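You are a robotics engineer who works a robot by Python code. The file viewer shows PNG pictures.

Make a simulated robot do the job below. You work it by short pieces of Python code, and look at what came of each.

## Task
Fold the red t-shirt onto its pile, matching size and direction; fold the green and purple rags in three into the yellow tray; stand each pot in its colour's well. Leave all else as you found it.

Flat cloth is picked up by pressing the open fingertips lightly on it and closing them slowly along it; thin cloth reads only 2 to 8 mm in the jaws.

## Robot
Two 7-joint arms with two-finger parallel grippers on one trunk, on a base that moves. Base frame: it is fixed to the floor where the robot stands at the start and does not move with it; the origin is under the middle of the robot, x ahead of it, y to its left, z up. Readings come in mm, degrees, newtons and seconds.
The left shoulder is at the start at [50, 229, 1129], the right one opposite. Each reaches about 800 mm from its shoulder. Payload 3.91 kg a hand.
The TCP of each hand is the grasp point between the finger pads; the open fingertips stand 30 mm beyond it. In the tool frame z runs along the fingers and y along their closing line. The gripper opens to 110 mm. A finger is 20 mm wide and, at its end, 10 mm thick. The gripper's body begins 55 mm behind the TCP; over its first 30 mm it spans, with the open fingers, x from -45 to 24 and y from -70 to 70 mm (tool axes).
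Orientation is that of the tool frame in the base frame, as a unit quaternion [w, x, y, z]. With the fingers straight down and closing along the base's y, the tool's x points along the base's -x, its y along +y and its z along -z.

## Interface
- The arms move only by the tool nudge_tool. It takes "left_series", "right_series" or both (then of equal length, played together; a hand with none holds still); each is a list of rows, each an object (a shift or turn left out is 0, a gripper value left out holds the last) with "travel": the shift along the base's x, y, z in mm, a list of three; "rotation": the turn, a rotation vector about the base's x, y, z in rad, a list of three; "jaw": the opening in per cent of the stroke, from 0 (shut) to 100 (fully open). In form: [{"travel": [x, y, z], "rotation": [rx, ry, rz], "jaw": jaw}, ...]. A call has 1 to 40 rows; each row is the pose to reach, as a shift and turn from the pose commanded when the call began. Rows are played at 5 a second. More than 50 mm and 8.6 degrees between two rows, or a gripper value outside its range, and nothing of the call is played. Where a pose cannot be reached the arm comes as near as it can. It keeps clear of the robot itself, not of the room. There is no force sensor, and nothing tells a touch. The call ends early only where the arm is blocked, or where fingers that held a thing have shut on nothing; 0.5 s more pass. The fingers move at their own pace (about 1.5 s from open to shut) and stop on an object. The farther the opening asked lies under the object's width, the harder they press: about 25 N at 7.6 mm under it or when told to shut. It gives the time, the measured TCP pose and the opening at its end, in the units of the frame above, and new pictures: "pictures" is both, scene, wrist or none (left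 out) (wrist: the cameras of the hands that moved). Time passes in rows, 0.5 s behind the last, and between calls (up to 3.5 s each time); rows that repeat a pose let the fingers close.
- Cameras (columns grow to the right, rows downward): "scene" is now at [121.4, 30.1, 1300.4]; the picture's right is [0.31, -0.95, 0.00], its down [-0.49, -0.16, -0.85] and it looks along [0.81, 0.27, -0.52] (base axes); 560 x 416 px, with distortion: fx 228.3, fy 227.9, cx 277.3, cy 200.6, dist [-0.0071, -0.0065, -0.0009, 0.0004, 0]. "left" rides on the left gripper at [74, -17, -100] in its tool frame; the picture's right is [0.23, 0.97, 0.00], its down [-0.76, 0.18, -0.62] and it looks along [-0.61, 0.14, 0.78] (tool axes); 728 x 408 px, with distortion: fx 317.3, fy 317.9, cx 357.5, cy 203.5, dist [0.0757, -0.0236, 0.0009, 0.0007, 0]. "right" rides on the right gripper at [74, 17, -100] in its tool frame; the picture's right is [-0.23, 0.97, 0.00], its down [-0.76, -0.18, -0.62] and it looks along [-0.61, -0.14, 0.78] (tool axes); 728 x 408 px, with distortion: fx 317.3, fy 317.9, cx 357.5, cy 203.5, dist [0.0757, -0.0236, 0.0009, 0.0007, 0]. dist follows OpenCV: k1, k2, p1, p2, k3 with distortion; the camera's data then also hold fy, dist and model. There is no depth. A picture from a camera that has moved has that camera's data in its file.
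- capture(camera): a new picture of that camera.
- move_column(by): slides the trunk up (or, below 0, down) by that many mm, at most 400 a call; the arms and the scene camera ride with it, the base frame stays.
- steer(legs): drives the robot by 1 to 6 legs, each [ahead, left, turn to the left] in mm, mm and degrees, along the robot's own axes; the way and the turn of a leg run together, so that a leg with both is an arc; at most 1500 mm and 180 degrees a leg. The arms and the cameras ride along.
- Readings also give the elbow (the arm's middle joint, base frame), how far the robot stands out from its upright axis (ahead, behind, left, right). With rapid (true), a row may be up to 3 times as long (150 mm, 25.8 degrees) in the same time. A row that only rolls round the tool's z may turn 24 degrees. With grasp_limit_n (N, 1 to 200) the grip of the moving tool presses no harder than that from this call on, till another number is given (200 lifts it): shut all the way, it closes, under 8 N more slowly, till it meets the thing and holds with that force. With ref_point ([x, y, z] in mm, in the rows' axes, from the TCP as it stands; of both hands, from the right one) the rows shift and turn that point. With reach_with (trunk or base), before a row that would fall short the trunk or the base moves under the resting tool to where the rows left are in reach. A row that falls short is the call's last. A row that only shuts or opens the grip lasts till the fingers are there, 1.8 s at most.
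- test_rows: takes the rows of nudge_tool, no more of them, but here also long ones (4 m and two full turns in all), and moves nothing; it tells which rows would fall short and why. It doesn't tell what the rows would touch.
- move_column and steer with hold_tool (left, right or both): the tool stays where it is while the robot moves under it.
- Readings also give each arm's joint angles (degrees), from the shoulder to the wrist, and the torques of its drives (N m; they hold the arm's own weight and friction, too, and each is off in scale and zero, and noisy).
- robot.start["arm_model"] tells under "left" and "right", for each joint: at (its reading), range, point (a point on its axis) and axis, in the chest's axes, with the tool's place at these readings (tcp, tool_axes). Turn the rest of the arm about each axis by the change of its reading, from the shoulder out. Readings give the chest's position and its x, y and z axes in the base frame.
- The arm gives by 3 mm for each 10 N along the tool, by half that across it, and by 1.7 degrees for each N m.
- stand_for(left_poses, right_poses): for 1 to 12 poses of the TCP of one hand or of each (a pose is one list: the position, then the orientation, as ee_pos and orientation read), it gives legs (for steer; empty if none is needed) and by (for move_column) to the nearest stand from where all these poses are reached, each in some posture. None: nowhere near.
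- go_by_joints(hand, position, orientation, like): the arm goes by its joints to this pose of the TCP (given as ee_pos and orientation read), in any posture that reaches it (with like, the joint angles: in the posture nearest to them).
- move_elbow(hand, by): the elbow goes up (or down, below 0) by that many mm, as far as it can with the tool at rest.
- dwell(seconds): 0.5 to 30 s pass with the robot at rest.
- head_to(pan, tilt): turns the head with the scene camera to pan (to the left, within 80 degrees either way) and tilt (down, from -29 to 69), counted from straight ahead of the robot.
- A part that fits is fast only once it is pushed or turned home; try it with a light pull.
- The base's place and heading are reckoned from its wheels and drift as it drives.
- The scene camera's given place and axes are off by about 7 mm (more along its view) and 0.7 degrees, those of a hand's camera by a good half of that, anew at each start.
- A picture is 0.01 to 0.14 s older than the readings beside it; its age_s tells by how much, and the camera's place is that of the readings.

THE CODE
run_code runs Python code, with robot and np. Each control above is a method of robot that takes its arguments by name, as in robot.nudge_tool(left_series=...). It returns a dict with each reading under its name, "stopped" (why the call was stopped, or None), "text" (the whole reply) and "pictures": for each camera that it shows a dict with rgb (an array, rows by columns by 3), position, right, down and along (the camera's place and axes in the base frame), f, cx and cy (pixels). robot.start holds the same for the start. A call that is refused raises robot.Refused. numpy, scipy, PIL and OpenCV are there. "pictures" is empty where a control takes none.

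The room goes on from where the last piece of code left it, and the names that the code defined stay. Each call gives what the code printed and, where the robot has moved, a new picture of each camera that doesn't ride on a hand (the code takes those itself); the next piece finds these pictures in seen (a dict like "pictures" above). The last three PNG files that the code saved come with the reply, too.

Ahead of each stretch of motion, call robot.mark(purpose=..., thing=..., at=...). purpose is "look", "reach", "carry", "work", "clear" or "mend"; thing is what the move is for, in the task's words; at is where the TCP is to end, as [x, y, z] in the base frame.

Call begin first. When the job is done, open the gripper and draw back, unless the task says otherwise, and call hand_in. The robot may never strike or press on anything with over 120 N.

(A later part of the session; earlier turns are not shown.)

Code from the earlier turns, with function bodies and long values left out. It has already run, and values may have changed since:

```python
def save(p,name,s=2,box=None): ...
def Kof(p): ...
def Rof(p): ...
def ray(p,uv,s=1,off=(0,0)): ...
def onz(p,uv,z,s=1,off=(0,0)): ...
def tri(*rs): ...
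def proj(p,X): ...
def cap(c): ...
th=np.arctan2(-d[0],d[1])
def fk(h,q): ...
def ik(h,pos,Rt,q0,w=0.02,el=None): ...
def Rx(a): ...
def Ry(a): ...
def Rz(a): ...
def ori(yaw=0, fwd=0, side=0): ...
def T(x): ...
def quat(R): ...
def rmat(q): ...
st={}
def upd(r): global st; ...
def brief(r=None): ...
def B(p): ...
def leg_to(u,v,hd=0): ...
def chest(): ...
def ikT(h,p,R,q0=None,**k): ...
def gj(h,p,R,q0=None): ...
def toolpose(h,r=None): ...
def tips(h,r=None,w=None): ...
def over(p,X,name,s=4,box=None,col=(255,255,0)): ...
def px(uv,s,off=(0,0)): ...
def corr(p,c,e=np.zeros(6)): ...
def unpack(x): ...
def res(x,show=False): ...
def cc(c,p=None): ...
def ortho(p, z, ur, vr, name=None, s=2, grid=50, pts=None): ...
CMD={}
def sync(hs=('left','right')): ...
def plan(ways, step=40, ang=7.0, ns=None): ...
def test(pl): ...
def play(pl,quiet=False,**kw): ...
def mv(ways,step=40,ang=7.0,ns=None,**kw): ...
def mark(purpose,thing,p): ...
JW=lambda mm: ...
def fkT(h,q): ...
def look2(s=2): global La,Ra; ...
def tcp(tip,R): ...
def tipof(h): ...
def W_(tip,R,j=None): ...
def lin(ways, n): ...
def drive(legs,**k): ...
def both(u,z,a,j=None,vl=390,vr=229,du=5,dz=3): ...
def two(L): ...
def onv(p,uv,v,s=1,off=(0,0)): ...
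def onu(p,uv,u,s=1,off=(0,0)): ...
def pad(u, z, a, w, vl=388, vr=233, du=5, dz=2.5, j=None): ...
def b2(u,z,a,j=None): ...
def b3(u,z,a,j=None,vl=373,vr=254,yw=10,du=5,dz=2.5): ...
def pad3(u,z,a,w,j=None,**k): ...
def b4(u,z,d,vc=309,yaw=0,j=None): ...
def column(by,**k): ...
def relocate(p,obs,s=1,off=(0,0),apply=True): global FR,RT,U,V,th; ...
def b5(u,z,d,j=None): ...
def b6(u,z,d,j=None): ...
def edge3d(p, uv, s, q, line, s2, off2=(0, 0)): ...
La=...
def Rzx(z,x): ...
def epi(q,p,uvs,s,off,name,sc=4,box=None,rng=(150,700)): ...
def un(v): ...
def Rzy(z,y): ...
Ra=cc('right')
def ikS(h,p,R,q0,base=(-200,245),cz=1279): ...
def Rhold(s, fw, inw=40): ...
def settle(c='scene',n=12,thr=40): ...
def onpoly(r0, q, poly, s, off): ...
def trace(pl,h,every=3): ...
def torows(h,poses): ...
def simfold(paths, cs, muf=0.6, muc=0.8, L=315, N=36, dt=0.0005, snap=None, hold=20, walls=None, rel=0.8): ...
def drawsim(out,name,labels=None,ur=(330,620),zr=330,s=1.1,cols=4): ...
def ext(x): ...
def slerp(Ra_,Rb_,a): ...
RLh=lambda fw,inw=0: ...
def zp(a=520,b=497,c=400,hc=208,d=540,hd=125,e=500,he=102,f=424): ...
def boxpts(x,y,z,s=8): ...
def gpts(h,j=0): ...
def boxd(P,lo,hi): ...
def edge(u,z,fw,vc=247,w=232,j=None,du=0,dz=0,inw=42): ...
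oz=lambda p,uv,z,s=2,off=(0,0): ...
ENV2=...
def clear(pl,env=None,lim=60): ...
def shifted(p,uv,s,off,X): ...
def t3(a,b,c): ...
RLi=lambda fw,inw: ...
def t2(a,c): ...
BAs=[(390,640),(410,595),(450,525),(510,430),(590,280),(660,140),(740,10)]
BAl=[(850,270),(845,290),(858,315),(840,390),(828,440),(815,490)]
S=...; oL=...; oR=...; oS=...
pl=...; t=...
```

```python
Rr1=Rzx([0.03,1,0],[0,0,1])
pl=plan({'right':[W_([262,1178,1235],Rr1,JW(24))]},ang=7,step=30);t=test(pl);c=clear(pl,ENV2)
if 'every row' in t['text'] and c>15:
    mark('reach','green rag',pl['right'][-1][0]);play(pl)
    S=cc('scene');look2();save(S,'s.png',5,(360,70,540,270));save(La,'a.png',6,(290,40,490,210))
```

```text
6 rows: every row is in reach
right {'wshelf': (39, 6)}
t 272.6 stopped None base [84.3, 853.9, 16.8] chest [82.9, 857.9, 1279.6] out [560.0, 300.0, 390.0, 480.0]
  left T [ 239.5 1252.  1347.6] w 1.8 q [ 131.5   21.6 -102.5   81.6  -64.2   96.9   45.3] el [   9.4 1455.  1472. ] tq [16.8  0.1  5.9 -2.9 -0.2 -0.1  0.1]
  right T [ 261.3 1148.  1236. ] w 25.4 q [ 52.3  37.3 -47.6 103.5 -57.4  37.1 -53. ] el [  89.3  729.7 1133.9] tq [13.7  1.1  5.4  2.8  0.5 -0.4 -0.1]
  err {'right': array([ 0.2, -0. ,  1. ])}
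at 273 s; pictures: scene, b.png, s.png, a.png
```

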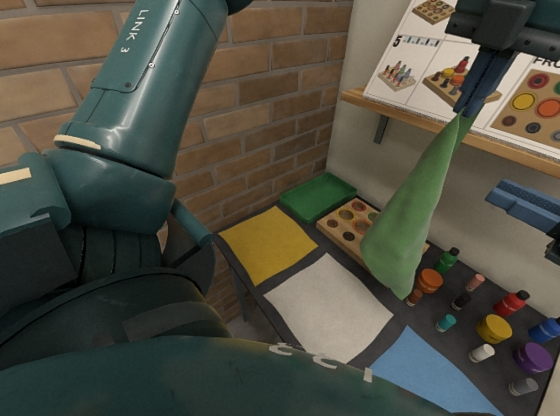

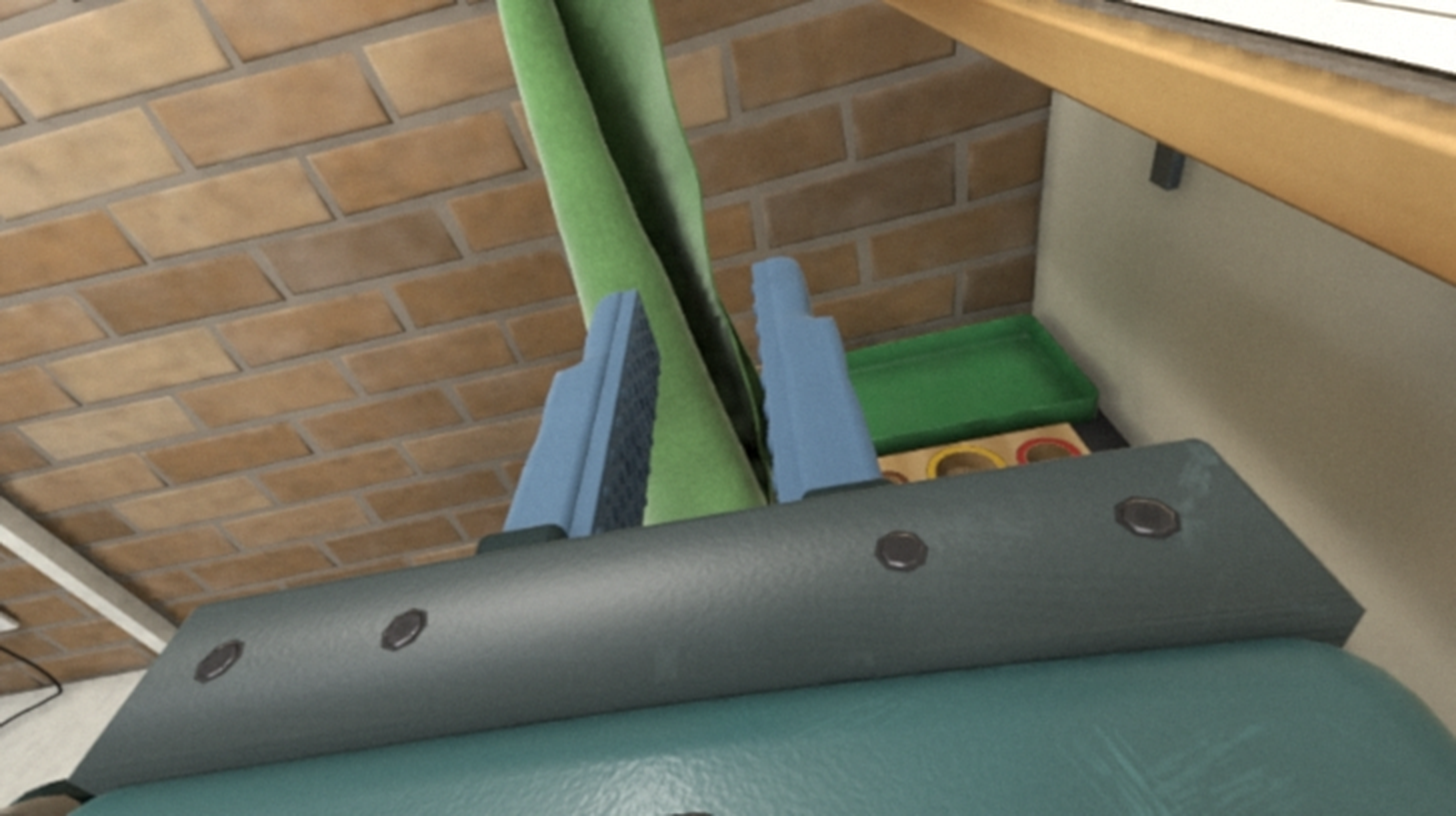

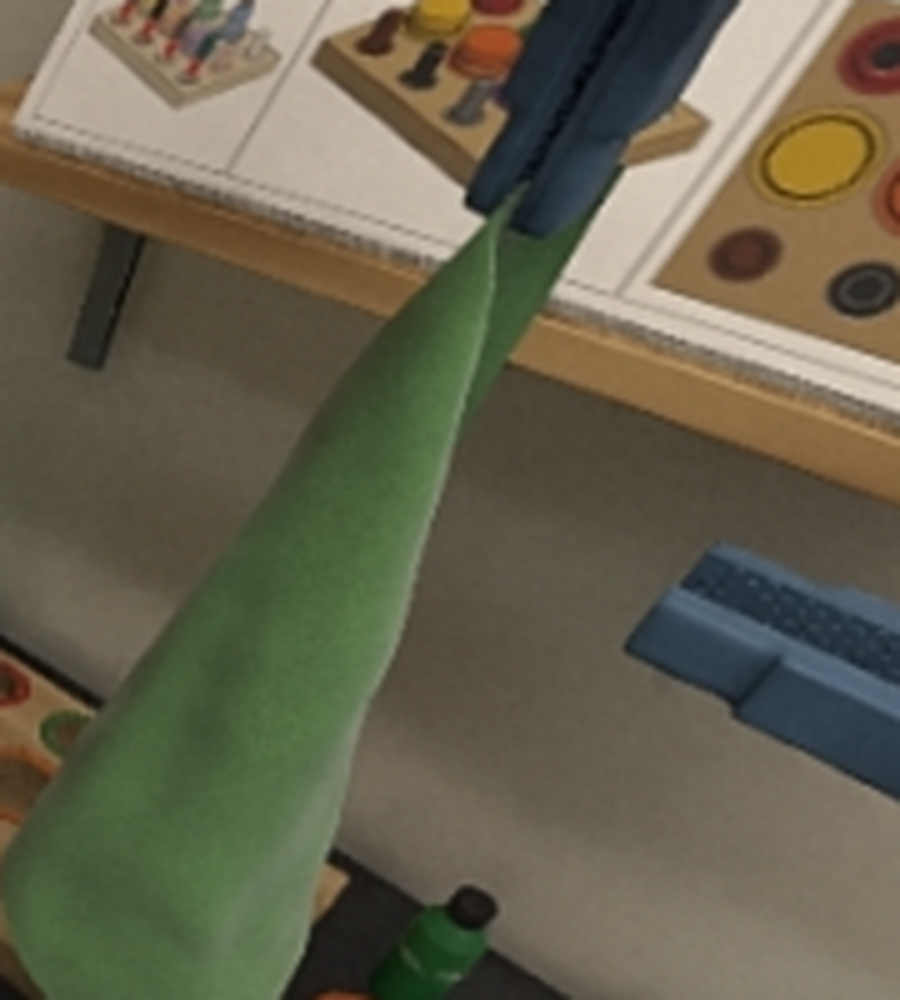

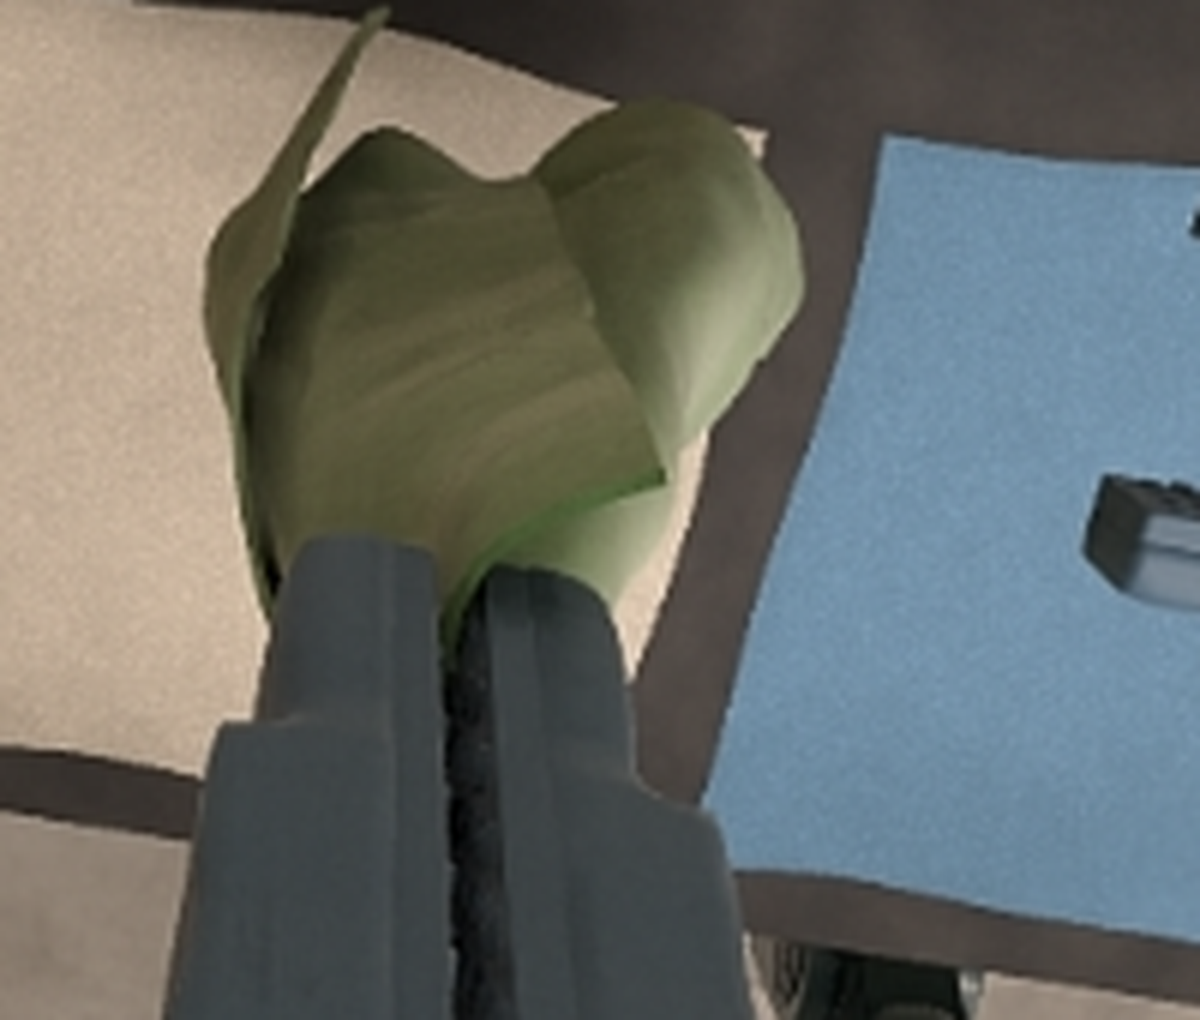

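```python
S=cc('scene');look2();oL=(290,40)
save(Ra,'b.png',5,(240,0,420,260));save(La,'a.png',6,(290,40,490,210))
El=[(665,483),(630,390),(597,325),(590,295),(565,240),(540,175)]
for uv in [(653,5),(668,90),(697,175),(706,250),(722,320),(748,400),(760,450)]: print('edge',uv,onpoly(ray(Ra,uv,2),La,El,6,oL))
for uv in [(557,5),(590,105),(625,190),(660,265),(700,350),(745,450)]: print('fold side',uv,onv(Ra,uv,1245,2))
X,e=tri(ray(S,(622,170),5,(360,70)),ray(La,(665,483),6,oL));print('A',T(X),e)
```

```text
edge (653, 5) (array([ 262.4, 1242.8, 1289.8]), 0.0)
edge (668, 90) (array([ 260.9, 1242.7, 1270.3]), 0.0)
edge (697, 175) (array([ 263. , 1244.9, 1245.7]), 0.0)
edge (706, 250) (array([ 260.2, 1243.9, 1222.1]), 0.0)
edge (722, 320) (array([ 259.6, 1244.6, 1194.8]), 0.0)
edge (748, 400) (array([ 261.5, 1247.6, 1155.2]), 0.0)
edge (760, 450) (array([ 261.1, 1248.3, 1127.2]), 0.1)
fold side (557, 5) [ 238.2 1245.  1295. ]
fold side (590, 105) [ 238.2 1245.  1271.1]
fold side (625, 190) [ 240.4 1245.  1246.3]
fold side (660, 265) [ 244. 1245. 1220.]
fold side (700, 350) [ 248.9 1245.  1184.2]
fold side (745, 450) [ 255.4 1245.  1131.7]
A [ 263.2 1242.5 1331.9] [0.6, 0.6]
at 273 s; pictures: b.png, a.png
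```

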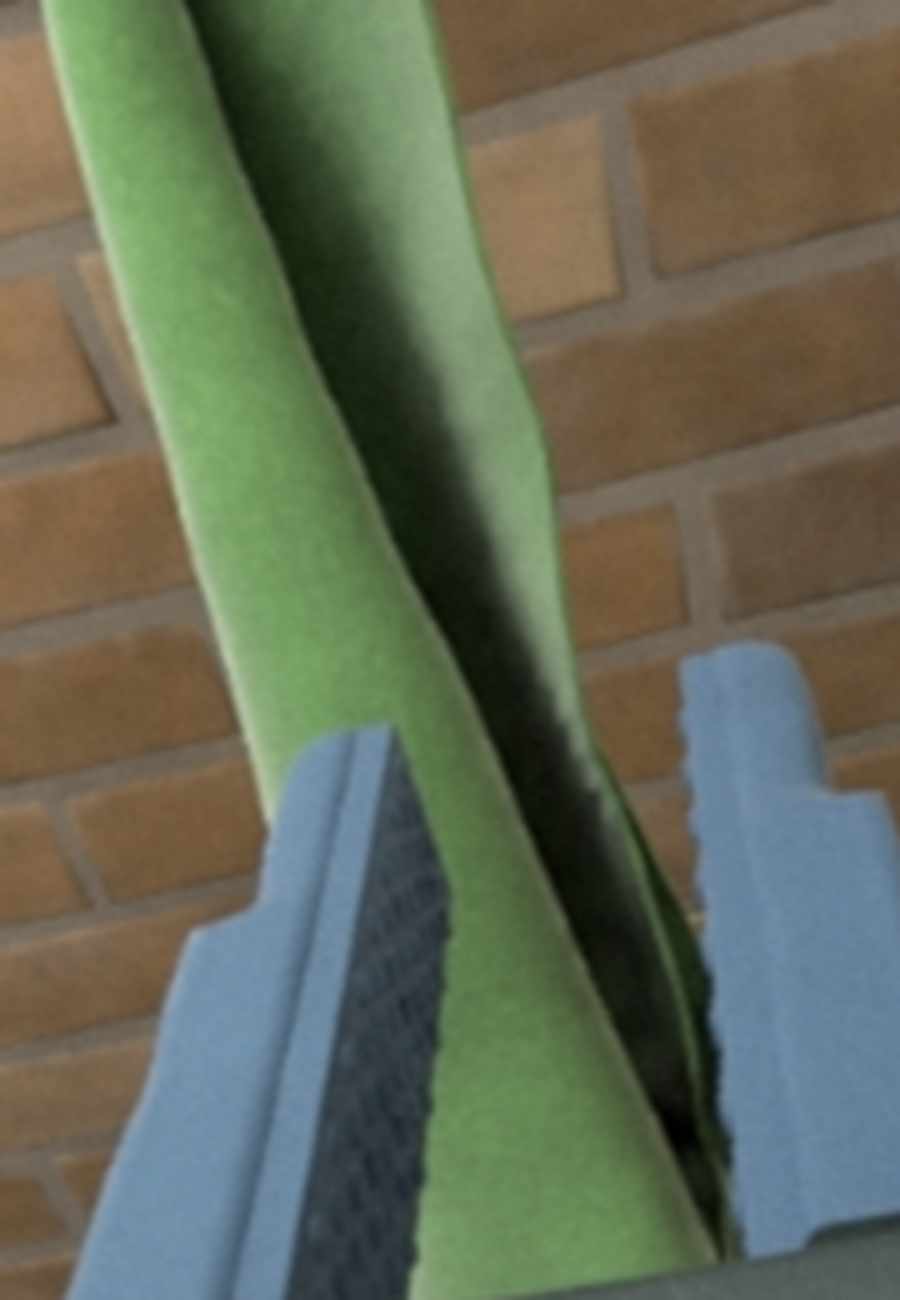

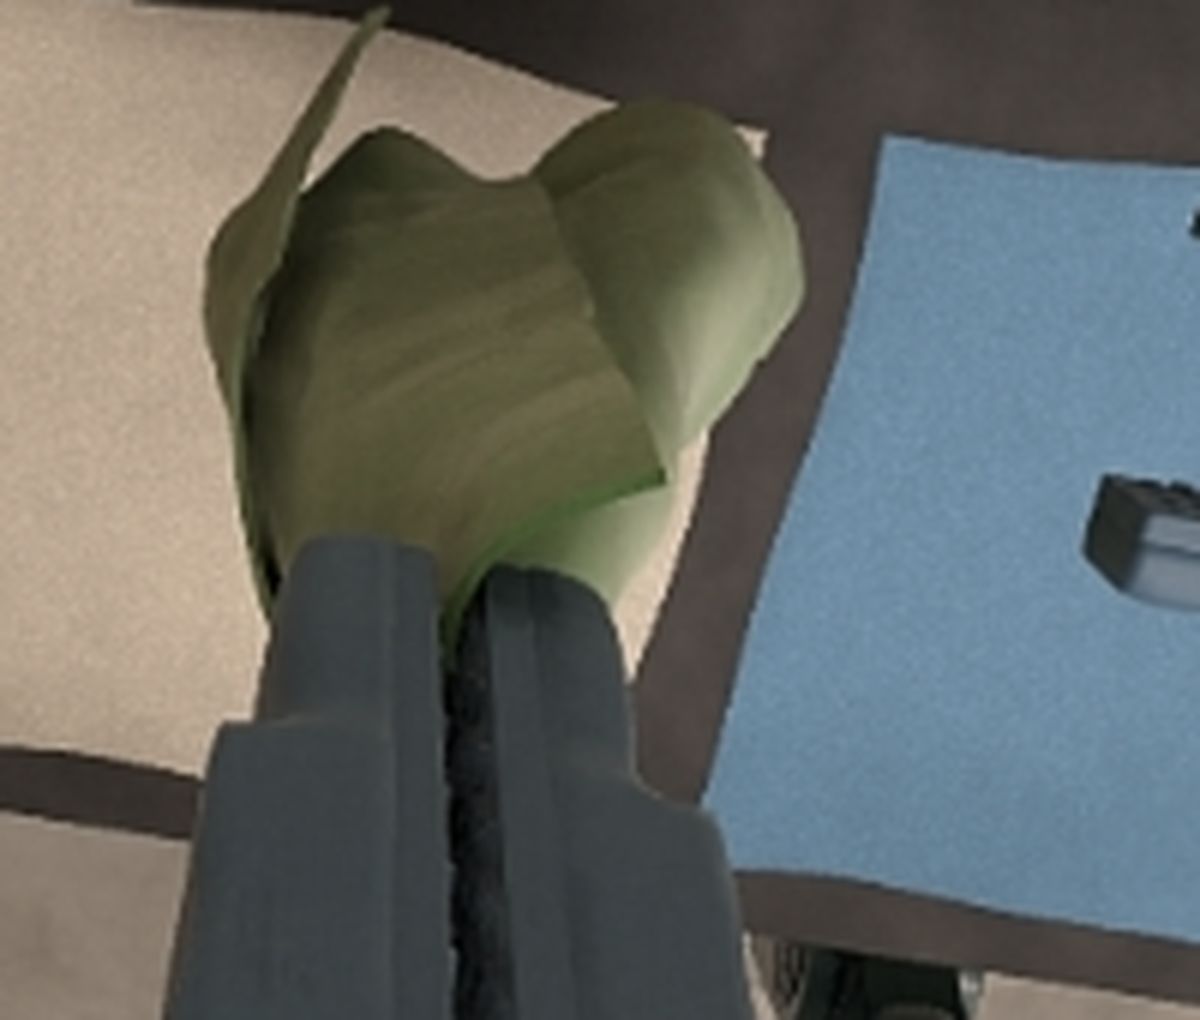

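```python
Rl=CMD['left'][1].copy();tl=tipof('left');Rr1=CMD['right'][1].copy()
L=[(W_(tl,Rl),W_([266,1215,1238],Rr1,JW(22))),(W_(tl,Rl),W_([266,1266,1238],Rr1,JW(22))),(W_(tl+[0,0,70],Rl),W_([267,1272,1180],Rr1,JW(20)))]
pl=plan(two(L),ns=[2,4,8]);t=test(pl);c=clear(pl,ENV2);trace(pl,'right',7);trace(pl,'left',7)
if 'every row' in t['text'] and c>15:
    mark('reach','green rag',pl['right'][-1][0]);play(pl)
    S=cc('scene');look2();save(S,'s.png',5,(360,40,540,270));save(La,'a.png',6,(290,20,490,210))
```

```text
14 rows: every row is in reach
left {'wshelf': (46, 14)}
right {'wshelf': (34, 12)}
7 [ 60.  25. -57.  96. -66.  30. -47.] 0.0 el [ 125.  796. 1143.] wr [ 259. 1048. 1237.]
14 [ 52.  23. -55.  93. -64.  31. -57.] 0.0 el [ 106.  805. 1108.] wr [ 260. 1052. 1180.]
7 [ 132.   22. -102.   81.  -64.   97.   45.] 0.0 el [  10. 1455. 1472.] wr [ 205. 1235. 1535.]
14 [ 136.   17. -100.   68.  -62.  105.   39.] 0.0 el [   3. 1429. 1493.] wr [ 205. 1235. 1603.]
t 276.0 stopped None base [84.3, 853.9, 16.8] chest [83.0, 858.1, 1279.6] out [560.0, 300.0, 370.0, 400.0]
  left T [ 239.  1252.2 1417.5] w 1.8 q [135.4  16.7 -99.8  68.2 -62.1 105.6  39.2] el [   4.  1429.7 1491.9] tq [16.3  1.2  4.9 -2.8 -0.2 -0.2  0.1]
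  right T [ 266.1 1241.8 1180.5] w 19.3 q [ 51.4  22.4 -54.7  92.6 -64.1  31.7 -58. ] el [ 105.   805.1 1106. ] tq [14.9 -0.2  4.9  4.   0.3 -0.5 -0.1]
  err {'left': array([-0.6, -0.1,  0.1]), 'right': array([ 0. , -0.2,  0.5])}
at 276 s; pictures: scene, b.png, s.png, a.png
```

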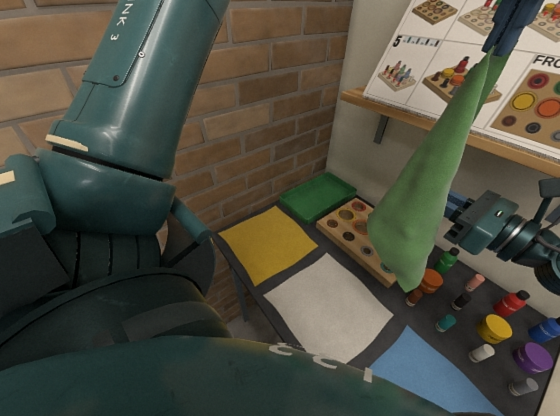

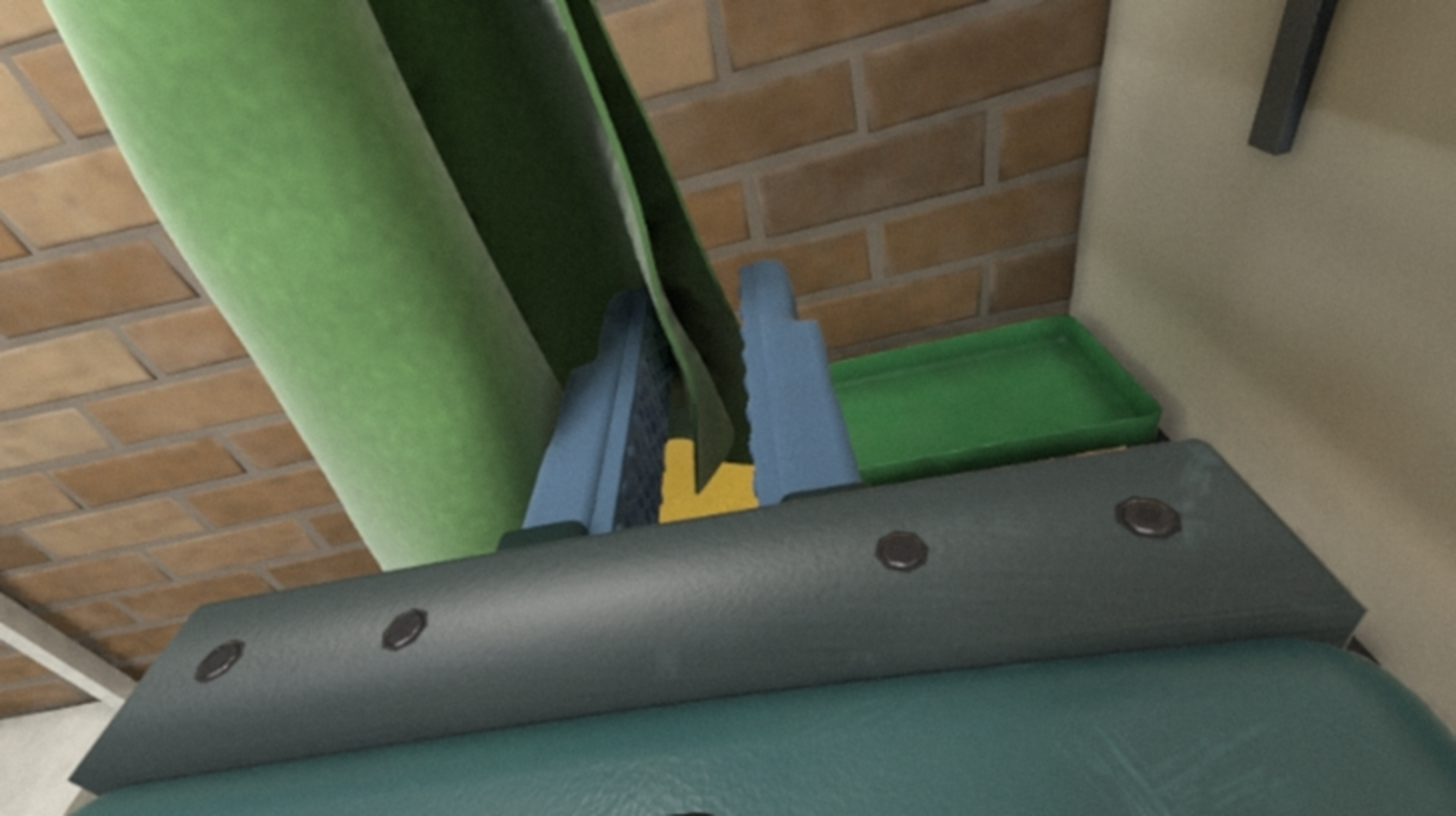

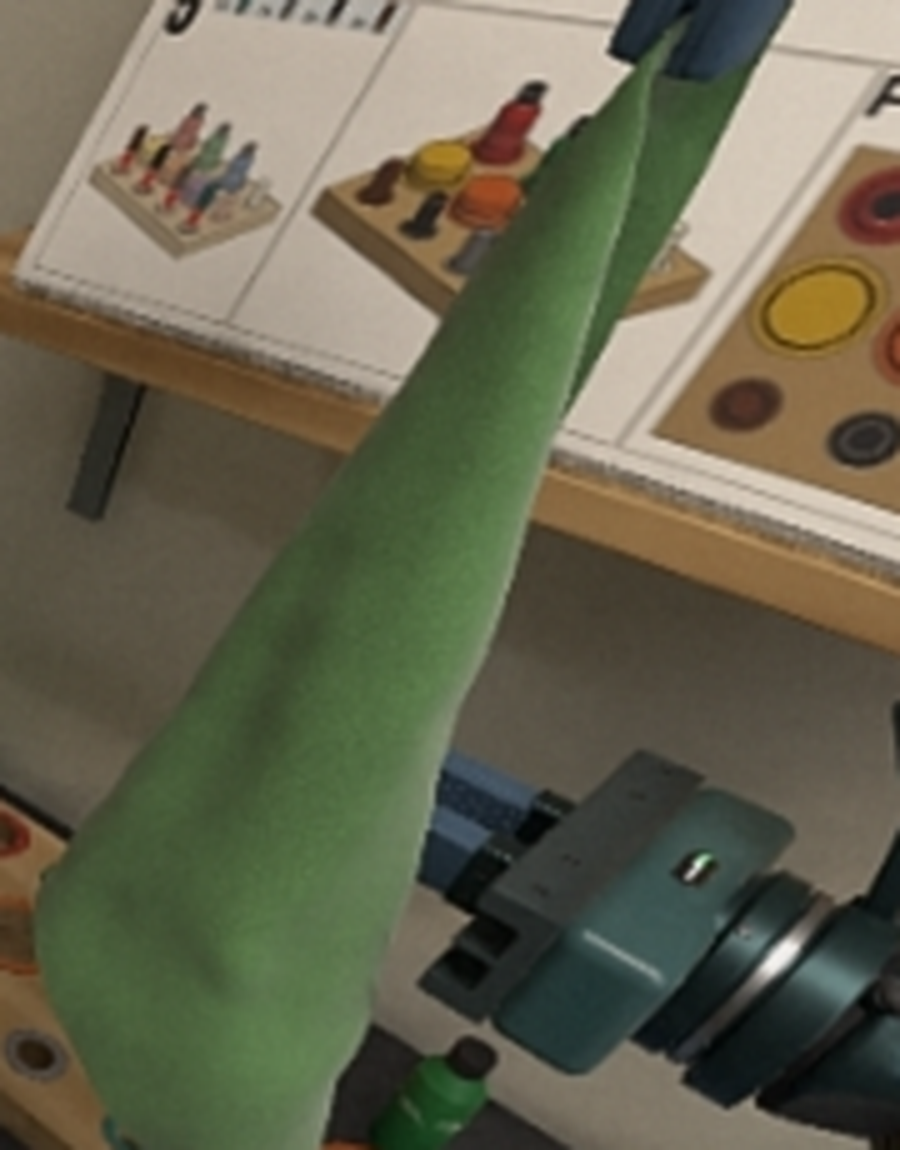

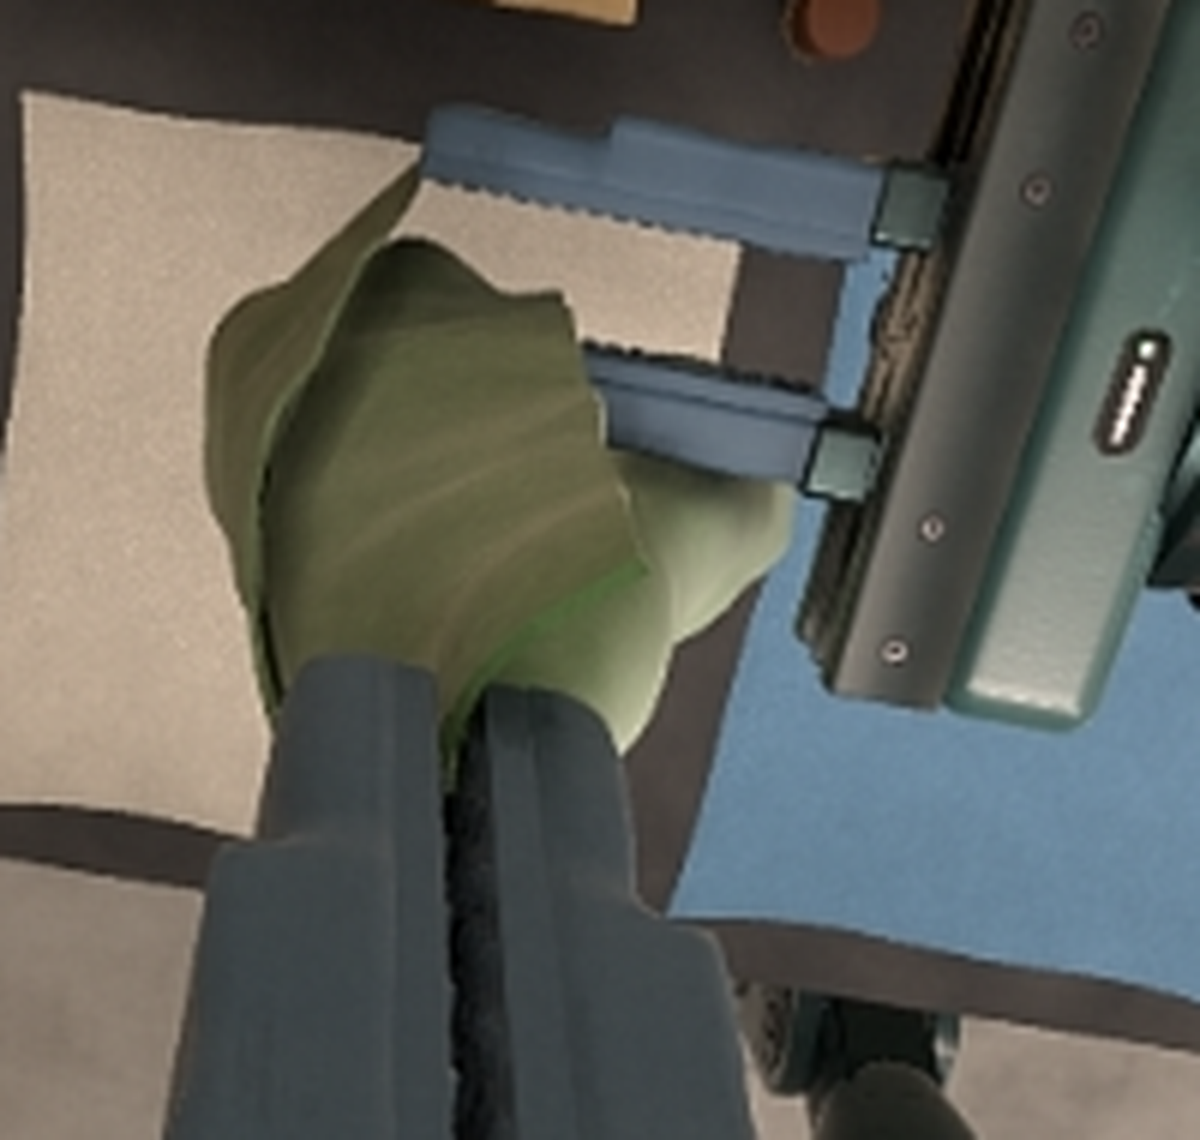

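```python
oL=(290,20)
X,e=tri(ray(Ra,(697,492),2),ray(La,(562,293),6,oL));Bg=T(X);print('B',Bg,e,tipof('right'))
print('BC',onpoly(ray(Ra,(730,445),2),La,[(562,293),(500,295),(460,265),(420,238)],6,oL))
print('edge',[onpoly(ray(Ra,uv,2),La,[(562,293),(580,350),(600,400),(610,460)],6,oL) for uv in [(692,400),(668,330),(645,260)]])
print('D edge',[onpoly(ray(Ra,uv,2),La,[(440,130),(410,200),(350,280),(320,350)],6,oL) for uv in [(680,205),(715,280),(738,325)]])
```

```text
B [ 258.9 1245.8 1149.5] [1.8, 1.8] [ 267. 1272. 1180.]
BC (array([ 264. , 1270.9, 1139.7]), 0.0)
edge [(array([ 262.3, 1246.5, 1175.1]), 0.0), (array([ 262.1, 1246. , 1192.8]), 0.0), (array([ 262. , 1245.7, 1207.6]), 0.0)]
D edge [(array([ 267.2, 1276.5, 1204.6]), 0.1), (array([ 270.8, 1274.7, 1186.6]), 0.1), (array([ 273.6, 1273.7, 1174.3]), 0.1)]
at 276 s; pictures: none, as the robot has not moved
```

```python
tg=np.array([264,1266.5,1162.])
pl=lin({'right':[W_(tg,Rr1,JW(17)),W_(tg,Rr1,0)]},[3,1]);t=test(pl)
if 'every row' in t['text']:
    mark('reach','green rag',pl['right'][-1][0]);play(pl)
    look2();save(La,'a.png',6,(290,20,490,210))
def rob(p): # robot-relative (ahead,left,z) -> T
    x,y,a=st['robot x, y, heading'];b=T([x,y,0]);hd=a-np.degrees(th);return np.array([b[0],b[1],0])+Rz(hd)@np.array(p,float)
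hd=st['robot x, y, heading'][2]-np.degrees(th)
tl0=tipof('left');tr0=tipof('right');Rl0=CMD['left'][1].copy();Rr0=CMD['right'][1].copy()
tlE=rob([470,113,1420]);trE=rob([470,-113,1420]);print(tlE,trE)
RlE=Rz(hd)@RLi(55,55);RrE=Rz(hd)@Rhold(1,55,0)
L=[]
for a,rel in [(0.33,(15,-100,-196)),(0.67,(22,-185,-105)),(1,trE-tlE)]:
    tl=tl0+(tlE-tl0)*a
    L.append((W_(tl,slerp(Rl0,RlE,a)),W_(tl+rel,slerp(Rr0,RrE,a))))
pl=plan(two(L),ang=8,step=36,ns=[6,6,7]);t=test(pl);trace(pl,'left',4);trace(pl,'right',4);c=clear(pl,ENV2)
print([round(np.linalg.norm(tcp(a[0],-a[1])-tcp(b[0],-b[1]))) for a,b in zip(pl['left'],pl['right'])])
```

```text
4 rows: every row is in reach
t 278.0 stopped None base [84.3, 853.9, 16.8] chest [83.0, 857.9, 1279.6] out [560.0, 300.0, 370.0, 400.0]
  left T [ 239.1 1252.1 1417.3] w 1.8 q [135.4  16.8 -99.8  68.3 -62.2 105.6  39.2] el [   4.  1429.7 1491.9] tq [16.4  0.6  4.9 -3.  -0.2 -0.1  0.1]
  right T [ 263.4 1236.7 1162.5] w 2.0 q [ 48.5  22.7 -53.8  92.6 -63.4  32.4 -61.1] el [  96.6  802.5 1095. ] tq [13.8 -0.   4.8  4.   0.4 -0.4 -0.1]
  err {'right': array([0.3, 0.1, 0.5])}
[ 231.7 1265.5 1420. ] [ 260.2 1041.4 1420. ]
19 rows: every row is in reach
4 [137.  28. -95.  87. -71.  93.  28.] 0.0 el [ -24. 1484. 1485.] wr [ 143. 1257. 1592.]
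8 [135.  40. -91. 102. -78.  79.  12.] 0.0 el [ -48. 1537. 1456.] wr [  98. 1299. 1566.]
12 [129.  52. -86. 111. -80.  64. -10.] 0.0 el [ -71. 1582. 1410.] wr [  79. 1353. 1534.]
16 [120.  59. -80. 112. -73.  52. -39.] 0.0 el [ -83. 1605. 1370.] wr [  88. 1400. 1509.]
19 [111.  61. -74. 109. -60.  48. -66.] 0.0 el [ -83. 1612. 1344.] wr [ 106. 1431. 1492.]
4 [ 64.  42. -64. 112. -92.  31. -26.] 0.0 el [ 102.  713. 1179.] wr [ 215.  984. 1245.]
8 [  78.   50.  -63.  122. -104.   51.  -11.] 0.0 el [  96.  682. 1242.] wr [ 171.  956. 1340.]
12 [  96.   48.  -63.  123. -104.   75.  -10.] 0.0 el [ 103.  689. 1312.] wr [ 130.  960. 1440.]
16 [ 111.   41.  -65.  118. -104.   93.  -13.] 0.0 el [ 107.  719. 1375.] wr [ 100.  988. 1508.]
19 [ 120.   35.  -69.  112. -107.  103.  -19.] 0.0 el [ 102.  747. 1419.] wr [  81. 1019. 1546.]
left {'wshelf': (55, 1)}
right {'wshelf': (50, 1)}
[226, 224, 223, 222, 221, 221, 219, 218, 216, 215, 214, 214, 214, 214, 216, 218, 221, 223, 226]
at 279 s; pictures: scene, b.png, a.png
```

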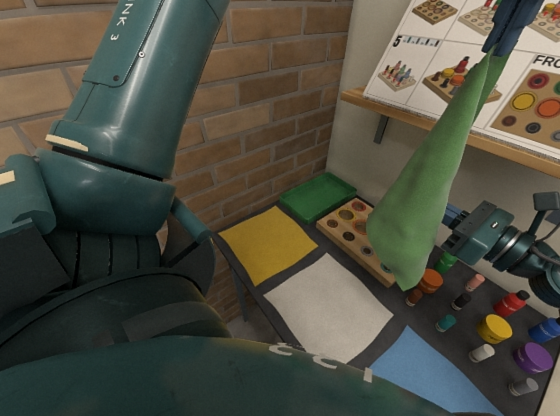

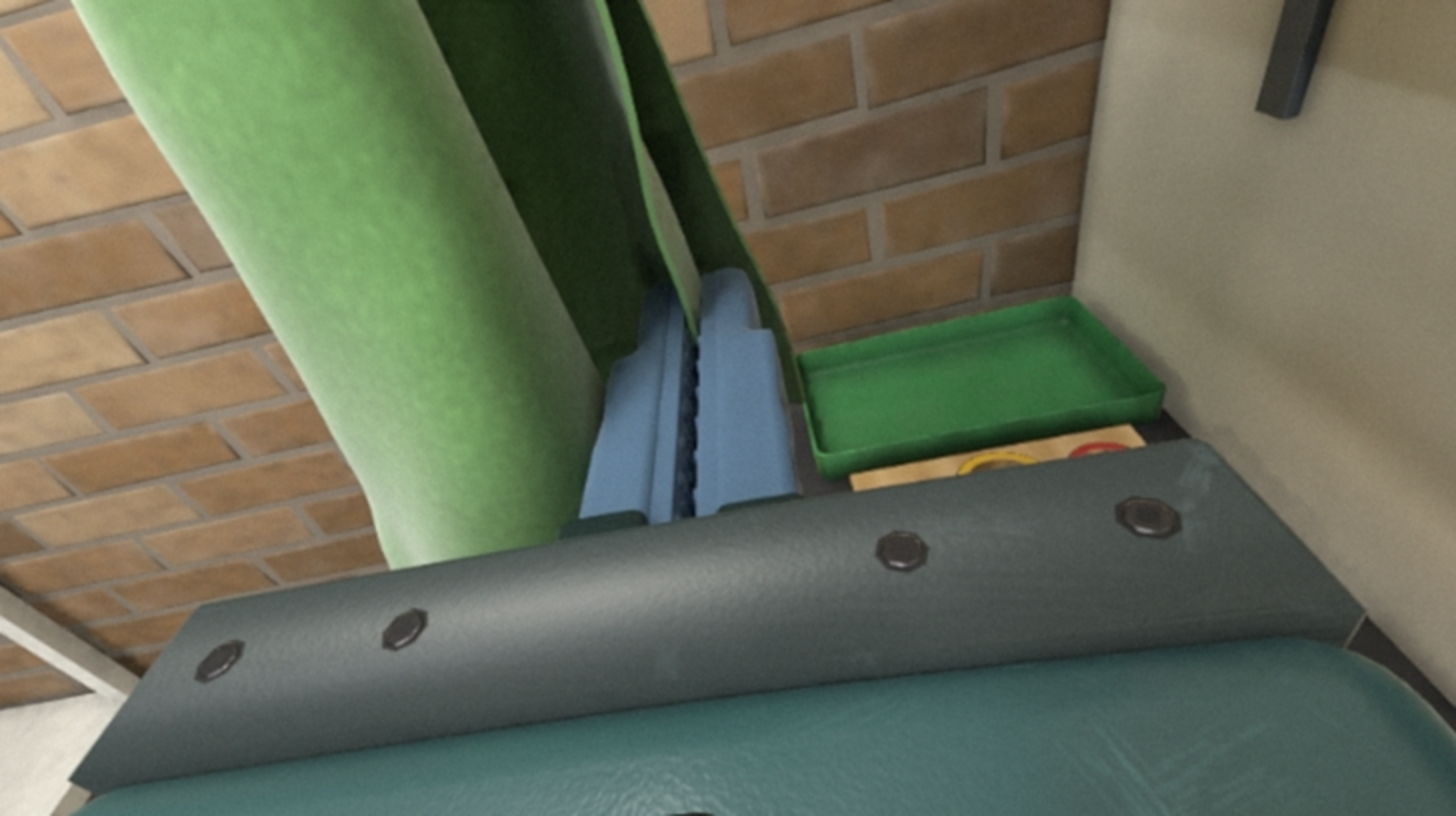

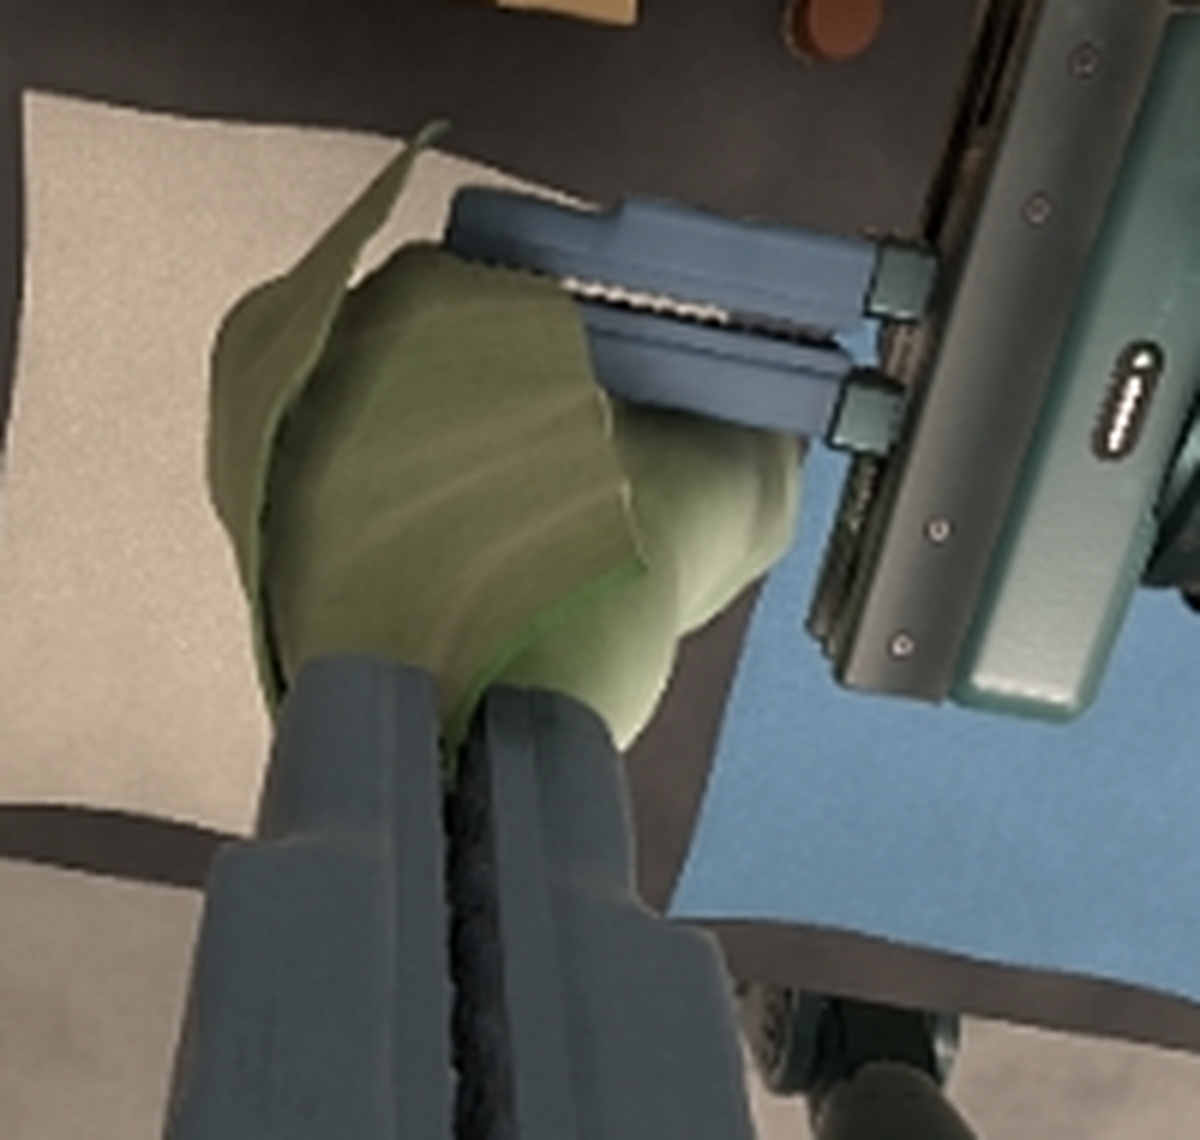

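```python
tlE=rob([470,111,1420]);trE=rob([470,-111,1420]);RrE=Rz(hd)@Rhold(1,55,8)
L=[]
for a,rel in [(0.33,(15,-98,-192)),(0.67,(22,-182,-103)),(1,trE-tlE)]:
    tl=tl0+(tlE-tl0)*a
    L.append((W_(tl,slerp(Rl0,RlE,a)),W_(tl+rel,slerp(Rr0,RrE,a))))
pl=plan(two(L),ang=8,step=36,ns=[6,6,7]);t=test(pl);c=clear(pl,ENV2)
if 'every row' in t['text'] and c>15:
    mark('work','green rag',pl['right'][-1][0]);play(pl);upd(robot.head_to(pan=0,tilt=30))
    S=cc('scene');save(S,'s.png',2.5);look2()
```

```text
19 rows: every row is in reach
left {'wshelf': (55, 1)}
right {'wshelf': (50, 1)}
t 283.3 stopped None base [84.3, 853.9, 16.8] chest [83.5, 857.9, 1279.2] out [490.0, 300.0, 560.0, 480.0]
  left T [ 215.2 1286.8 1430.2] w 1.8 q [111.3  61.2 -74.5 109.  -60.2  47.3 -66.3] el [ -82.2 1611.4 1345. ] tq [13.7 -2.2  6.5 -1.7 -0.  -1.   0.1]
  right T [ 236.3 1036.3 1437.4] w 2.0 q [ 119.9   39.9  -68.6  113.5 -103.    93.9  -21. ] el [  93.2  721.8 1410. ] tq [10.7 -0.7  4.4 -2.5 -0.8 -0.4 -0.1]
  err {'left': array([0.4, 0.7, 0.3]), 'right': array([-0.1,  0.2,  0.4])}
at 285 s; pictures: scene, s.png, a.png, b.png
```

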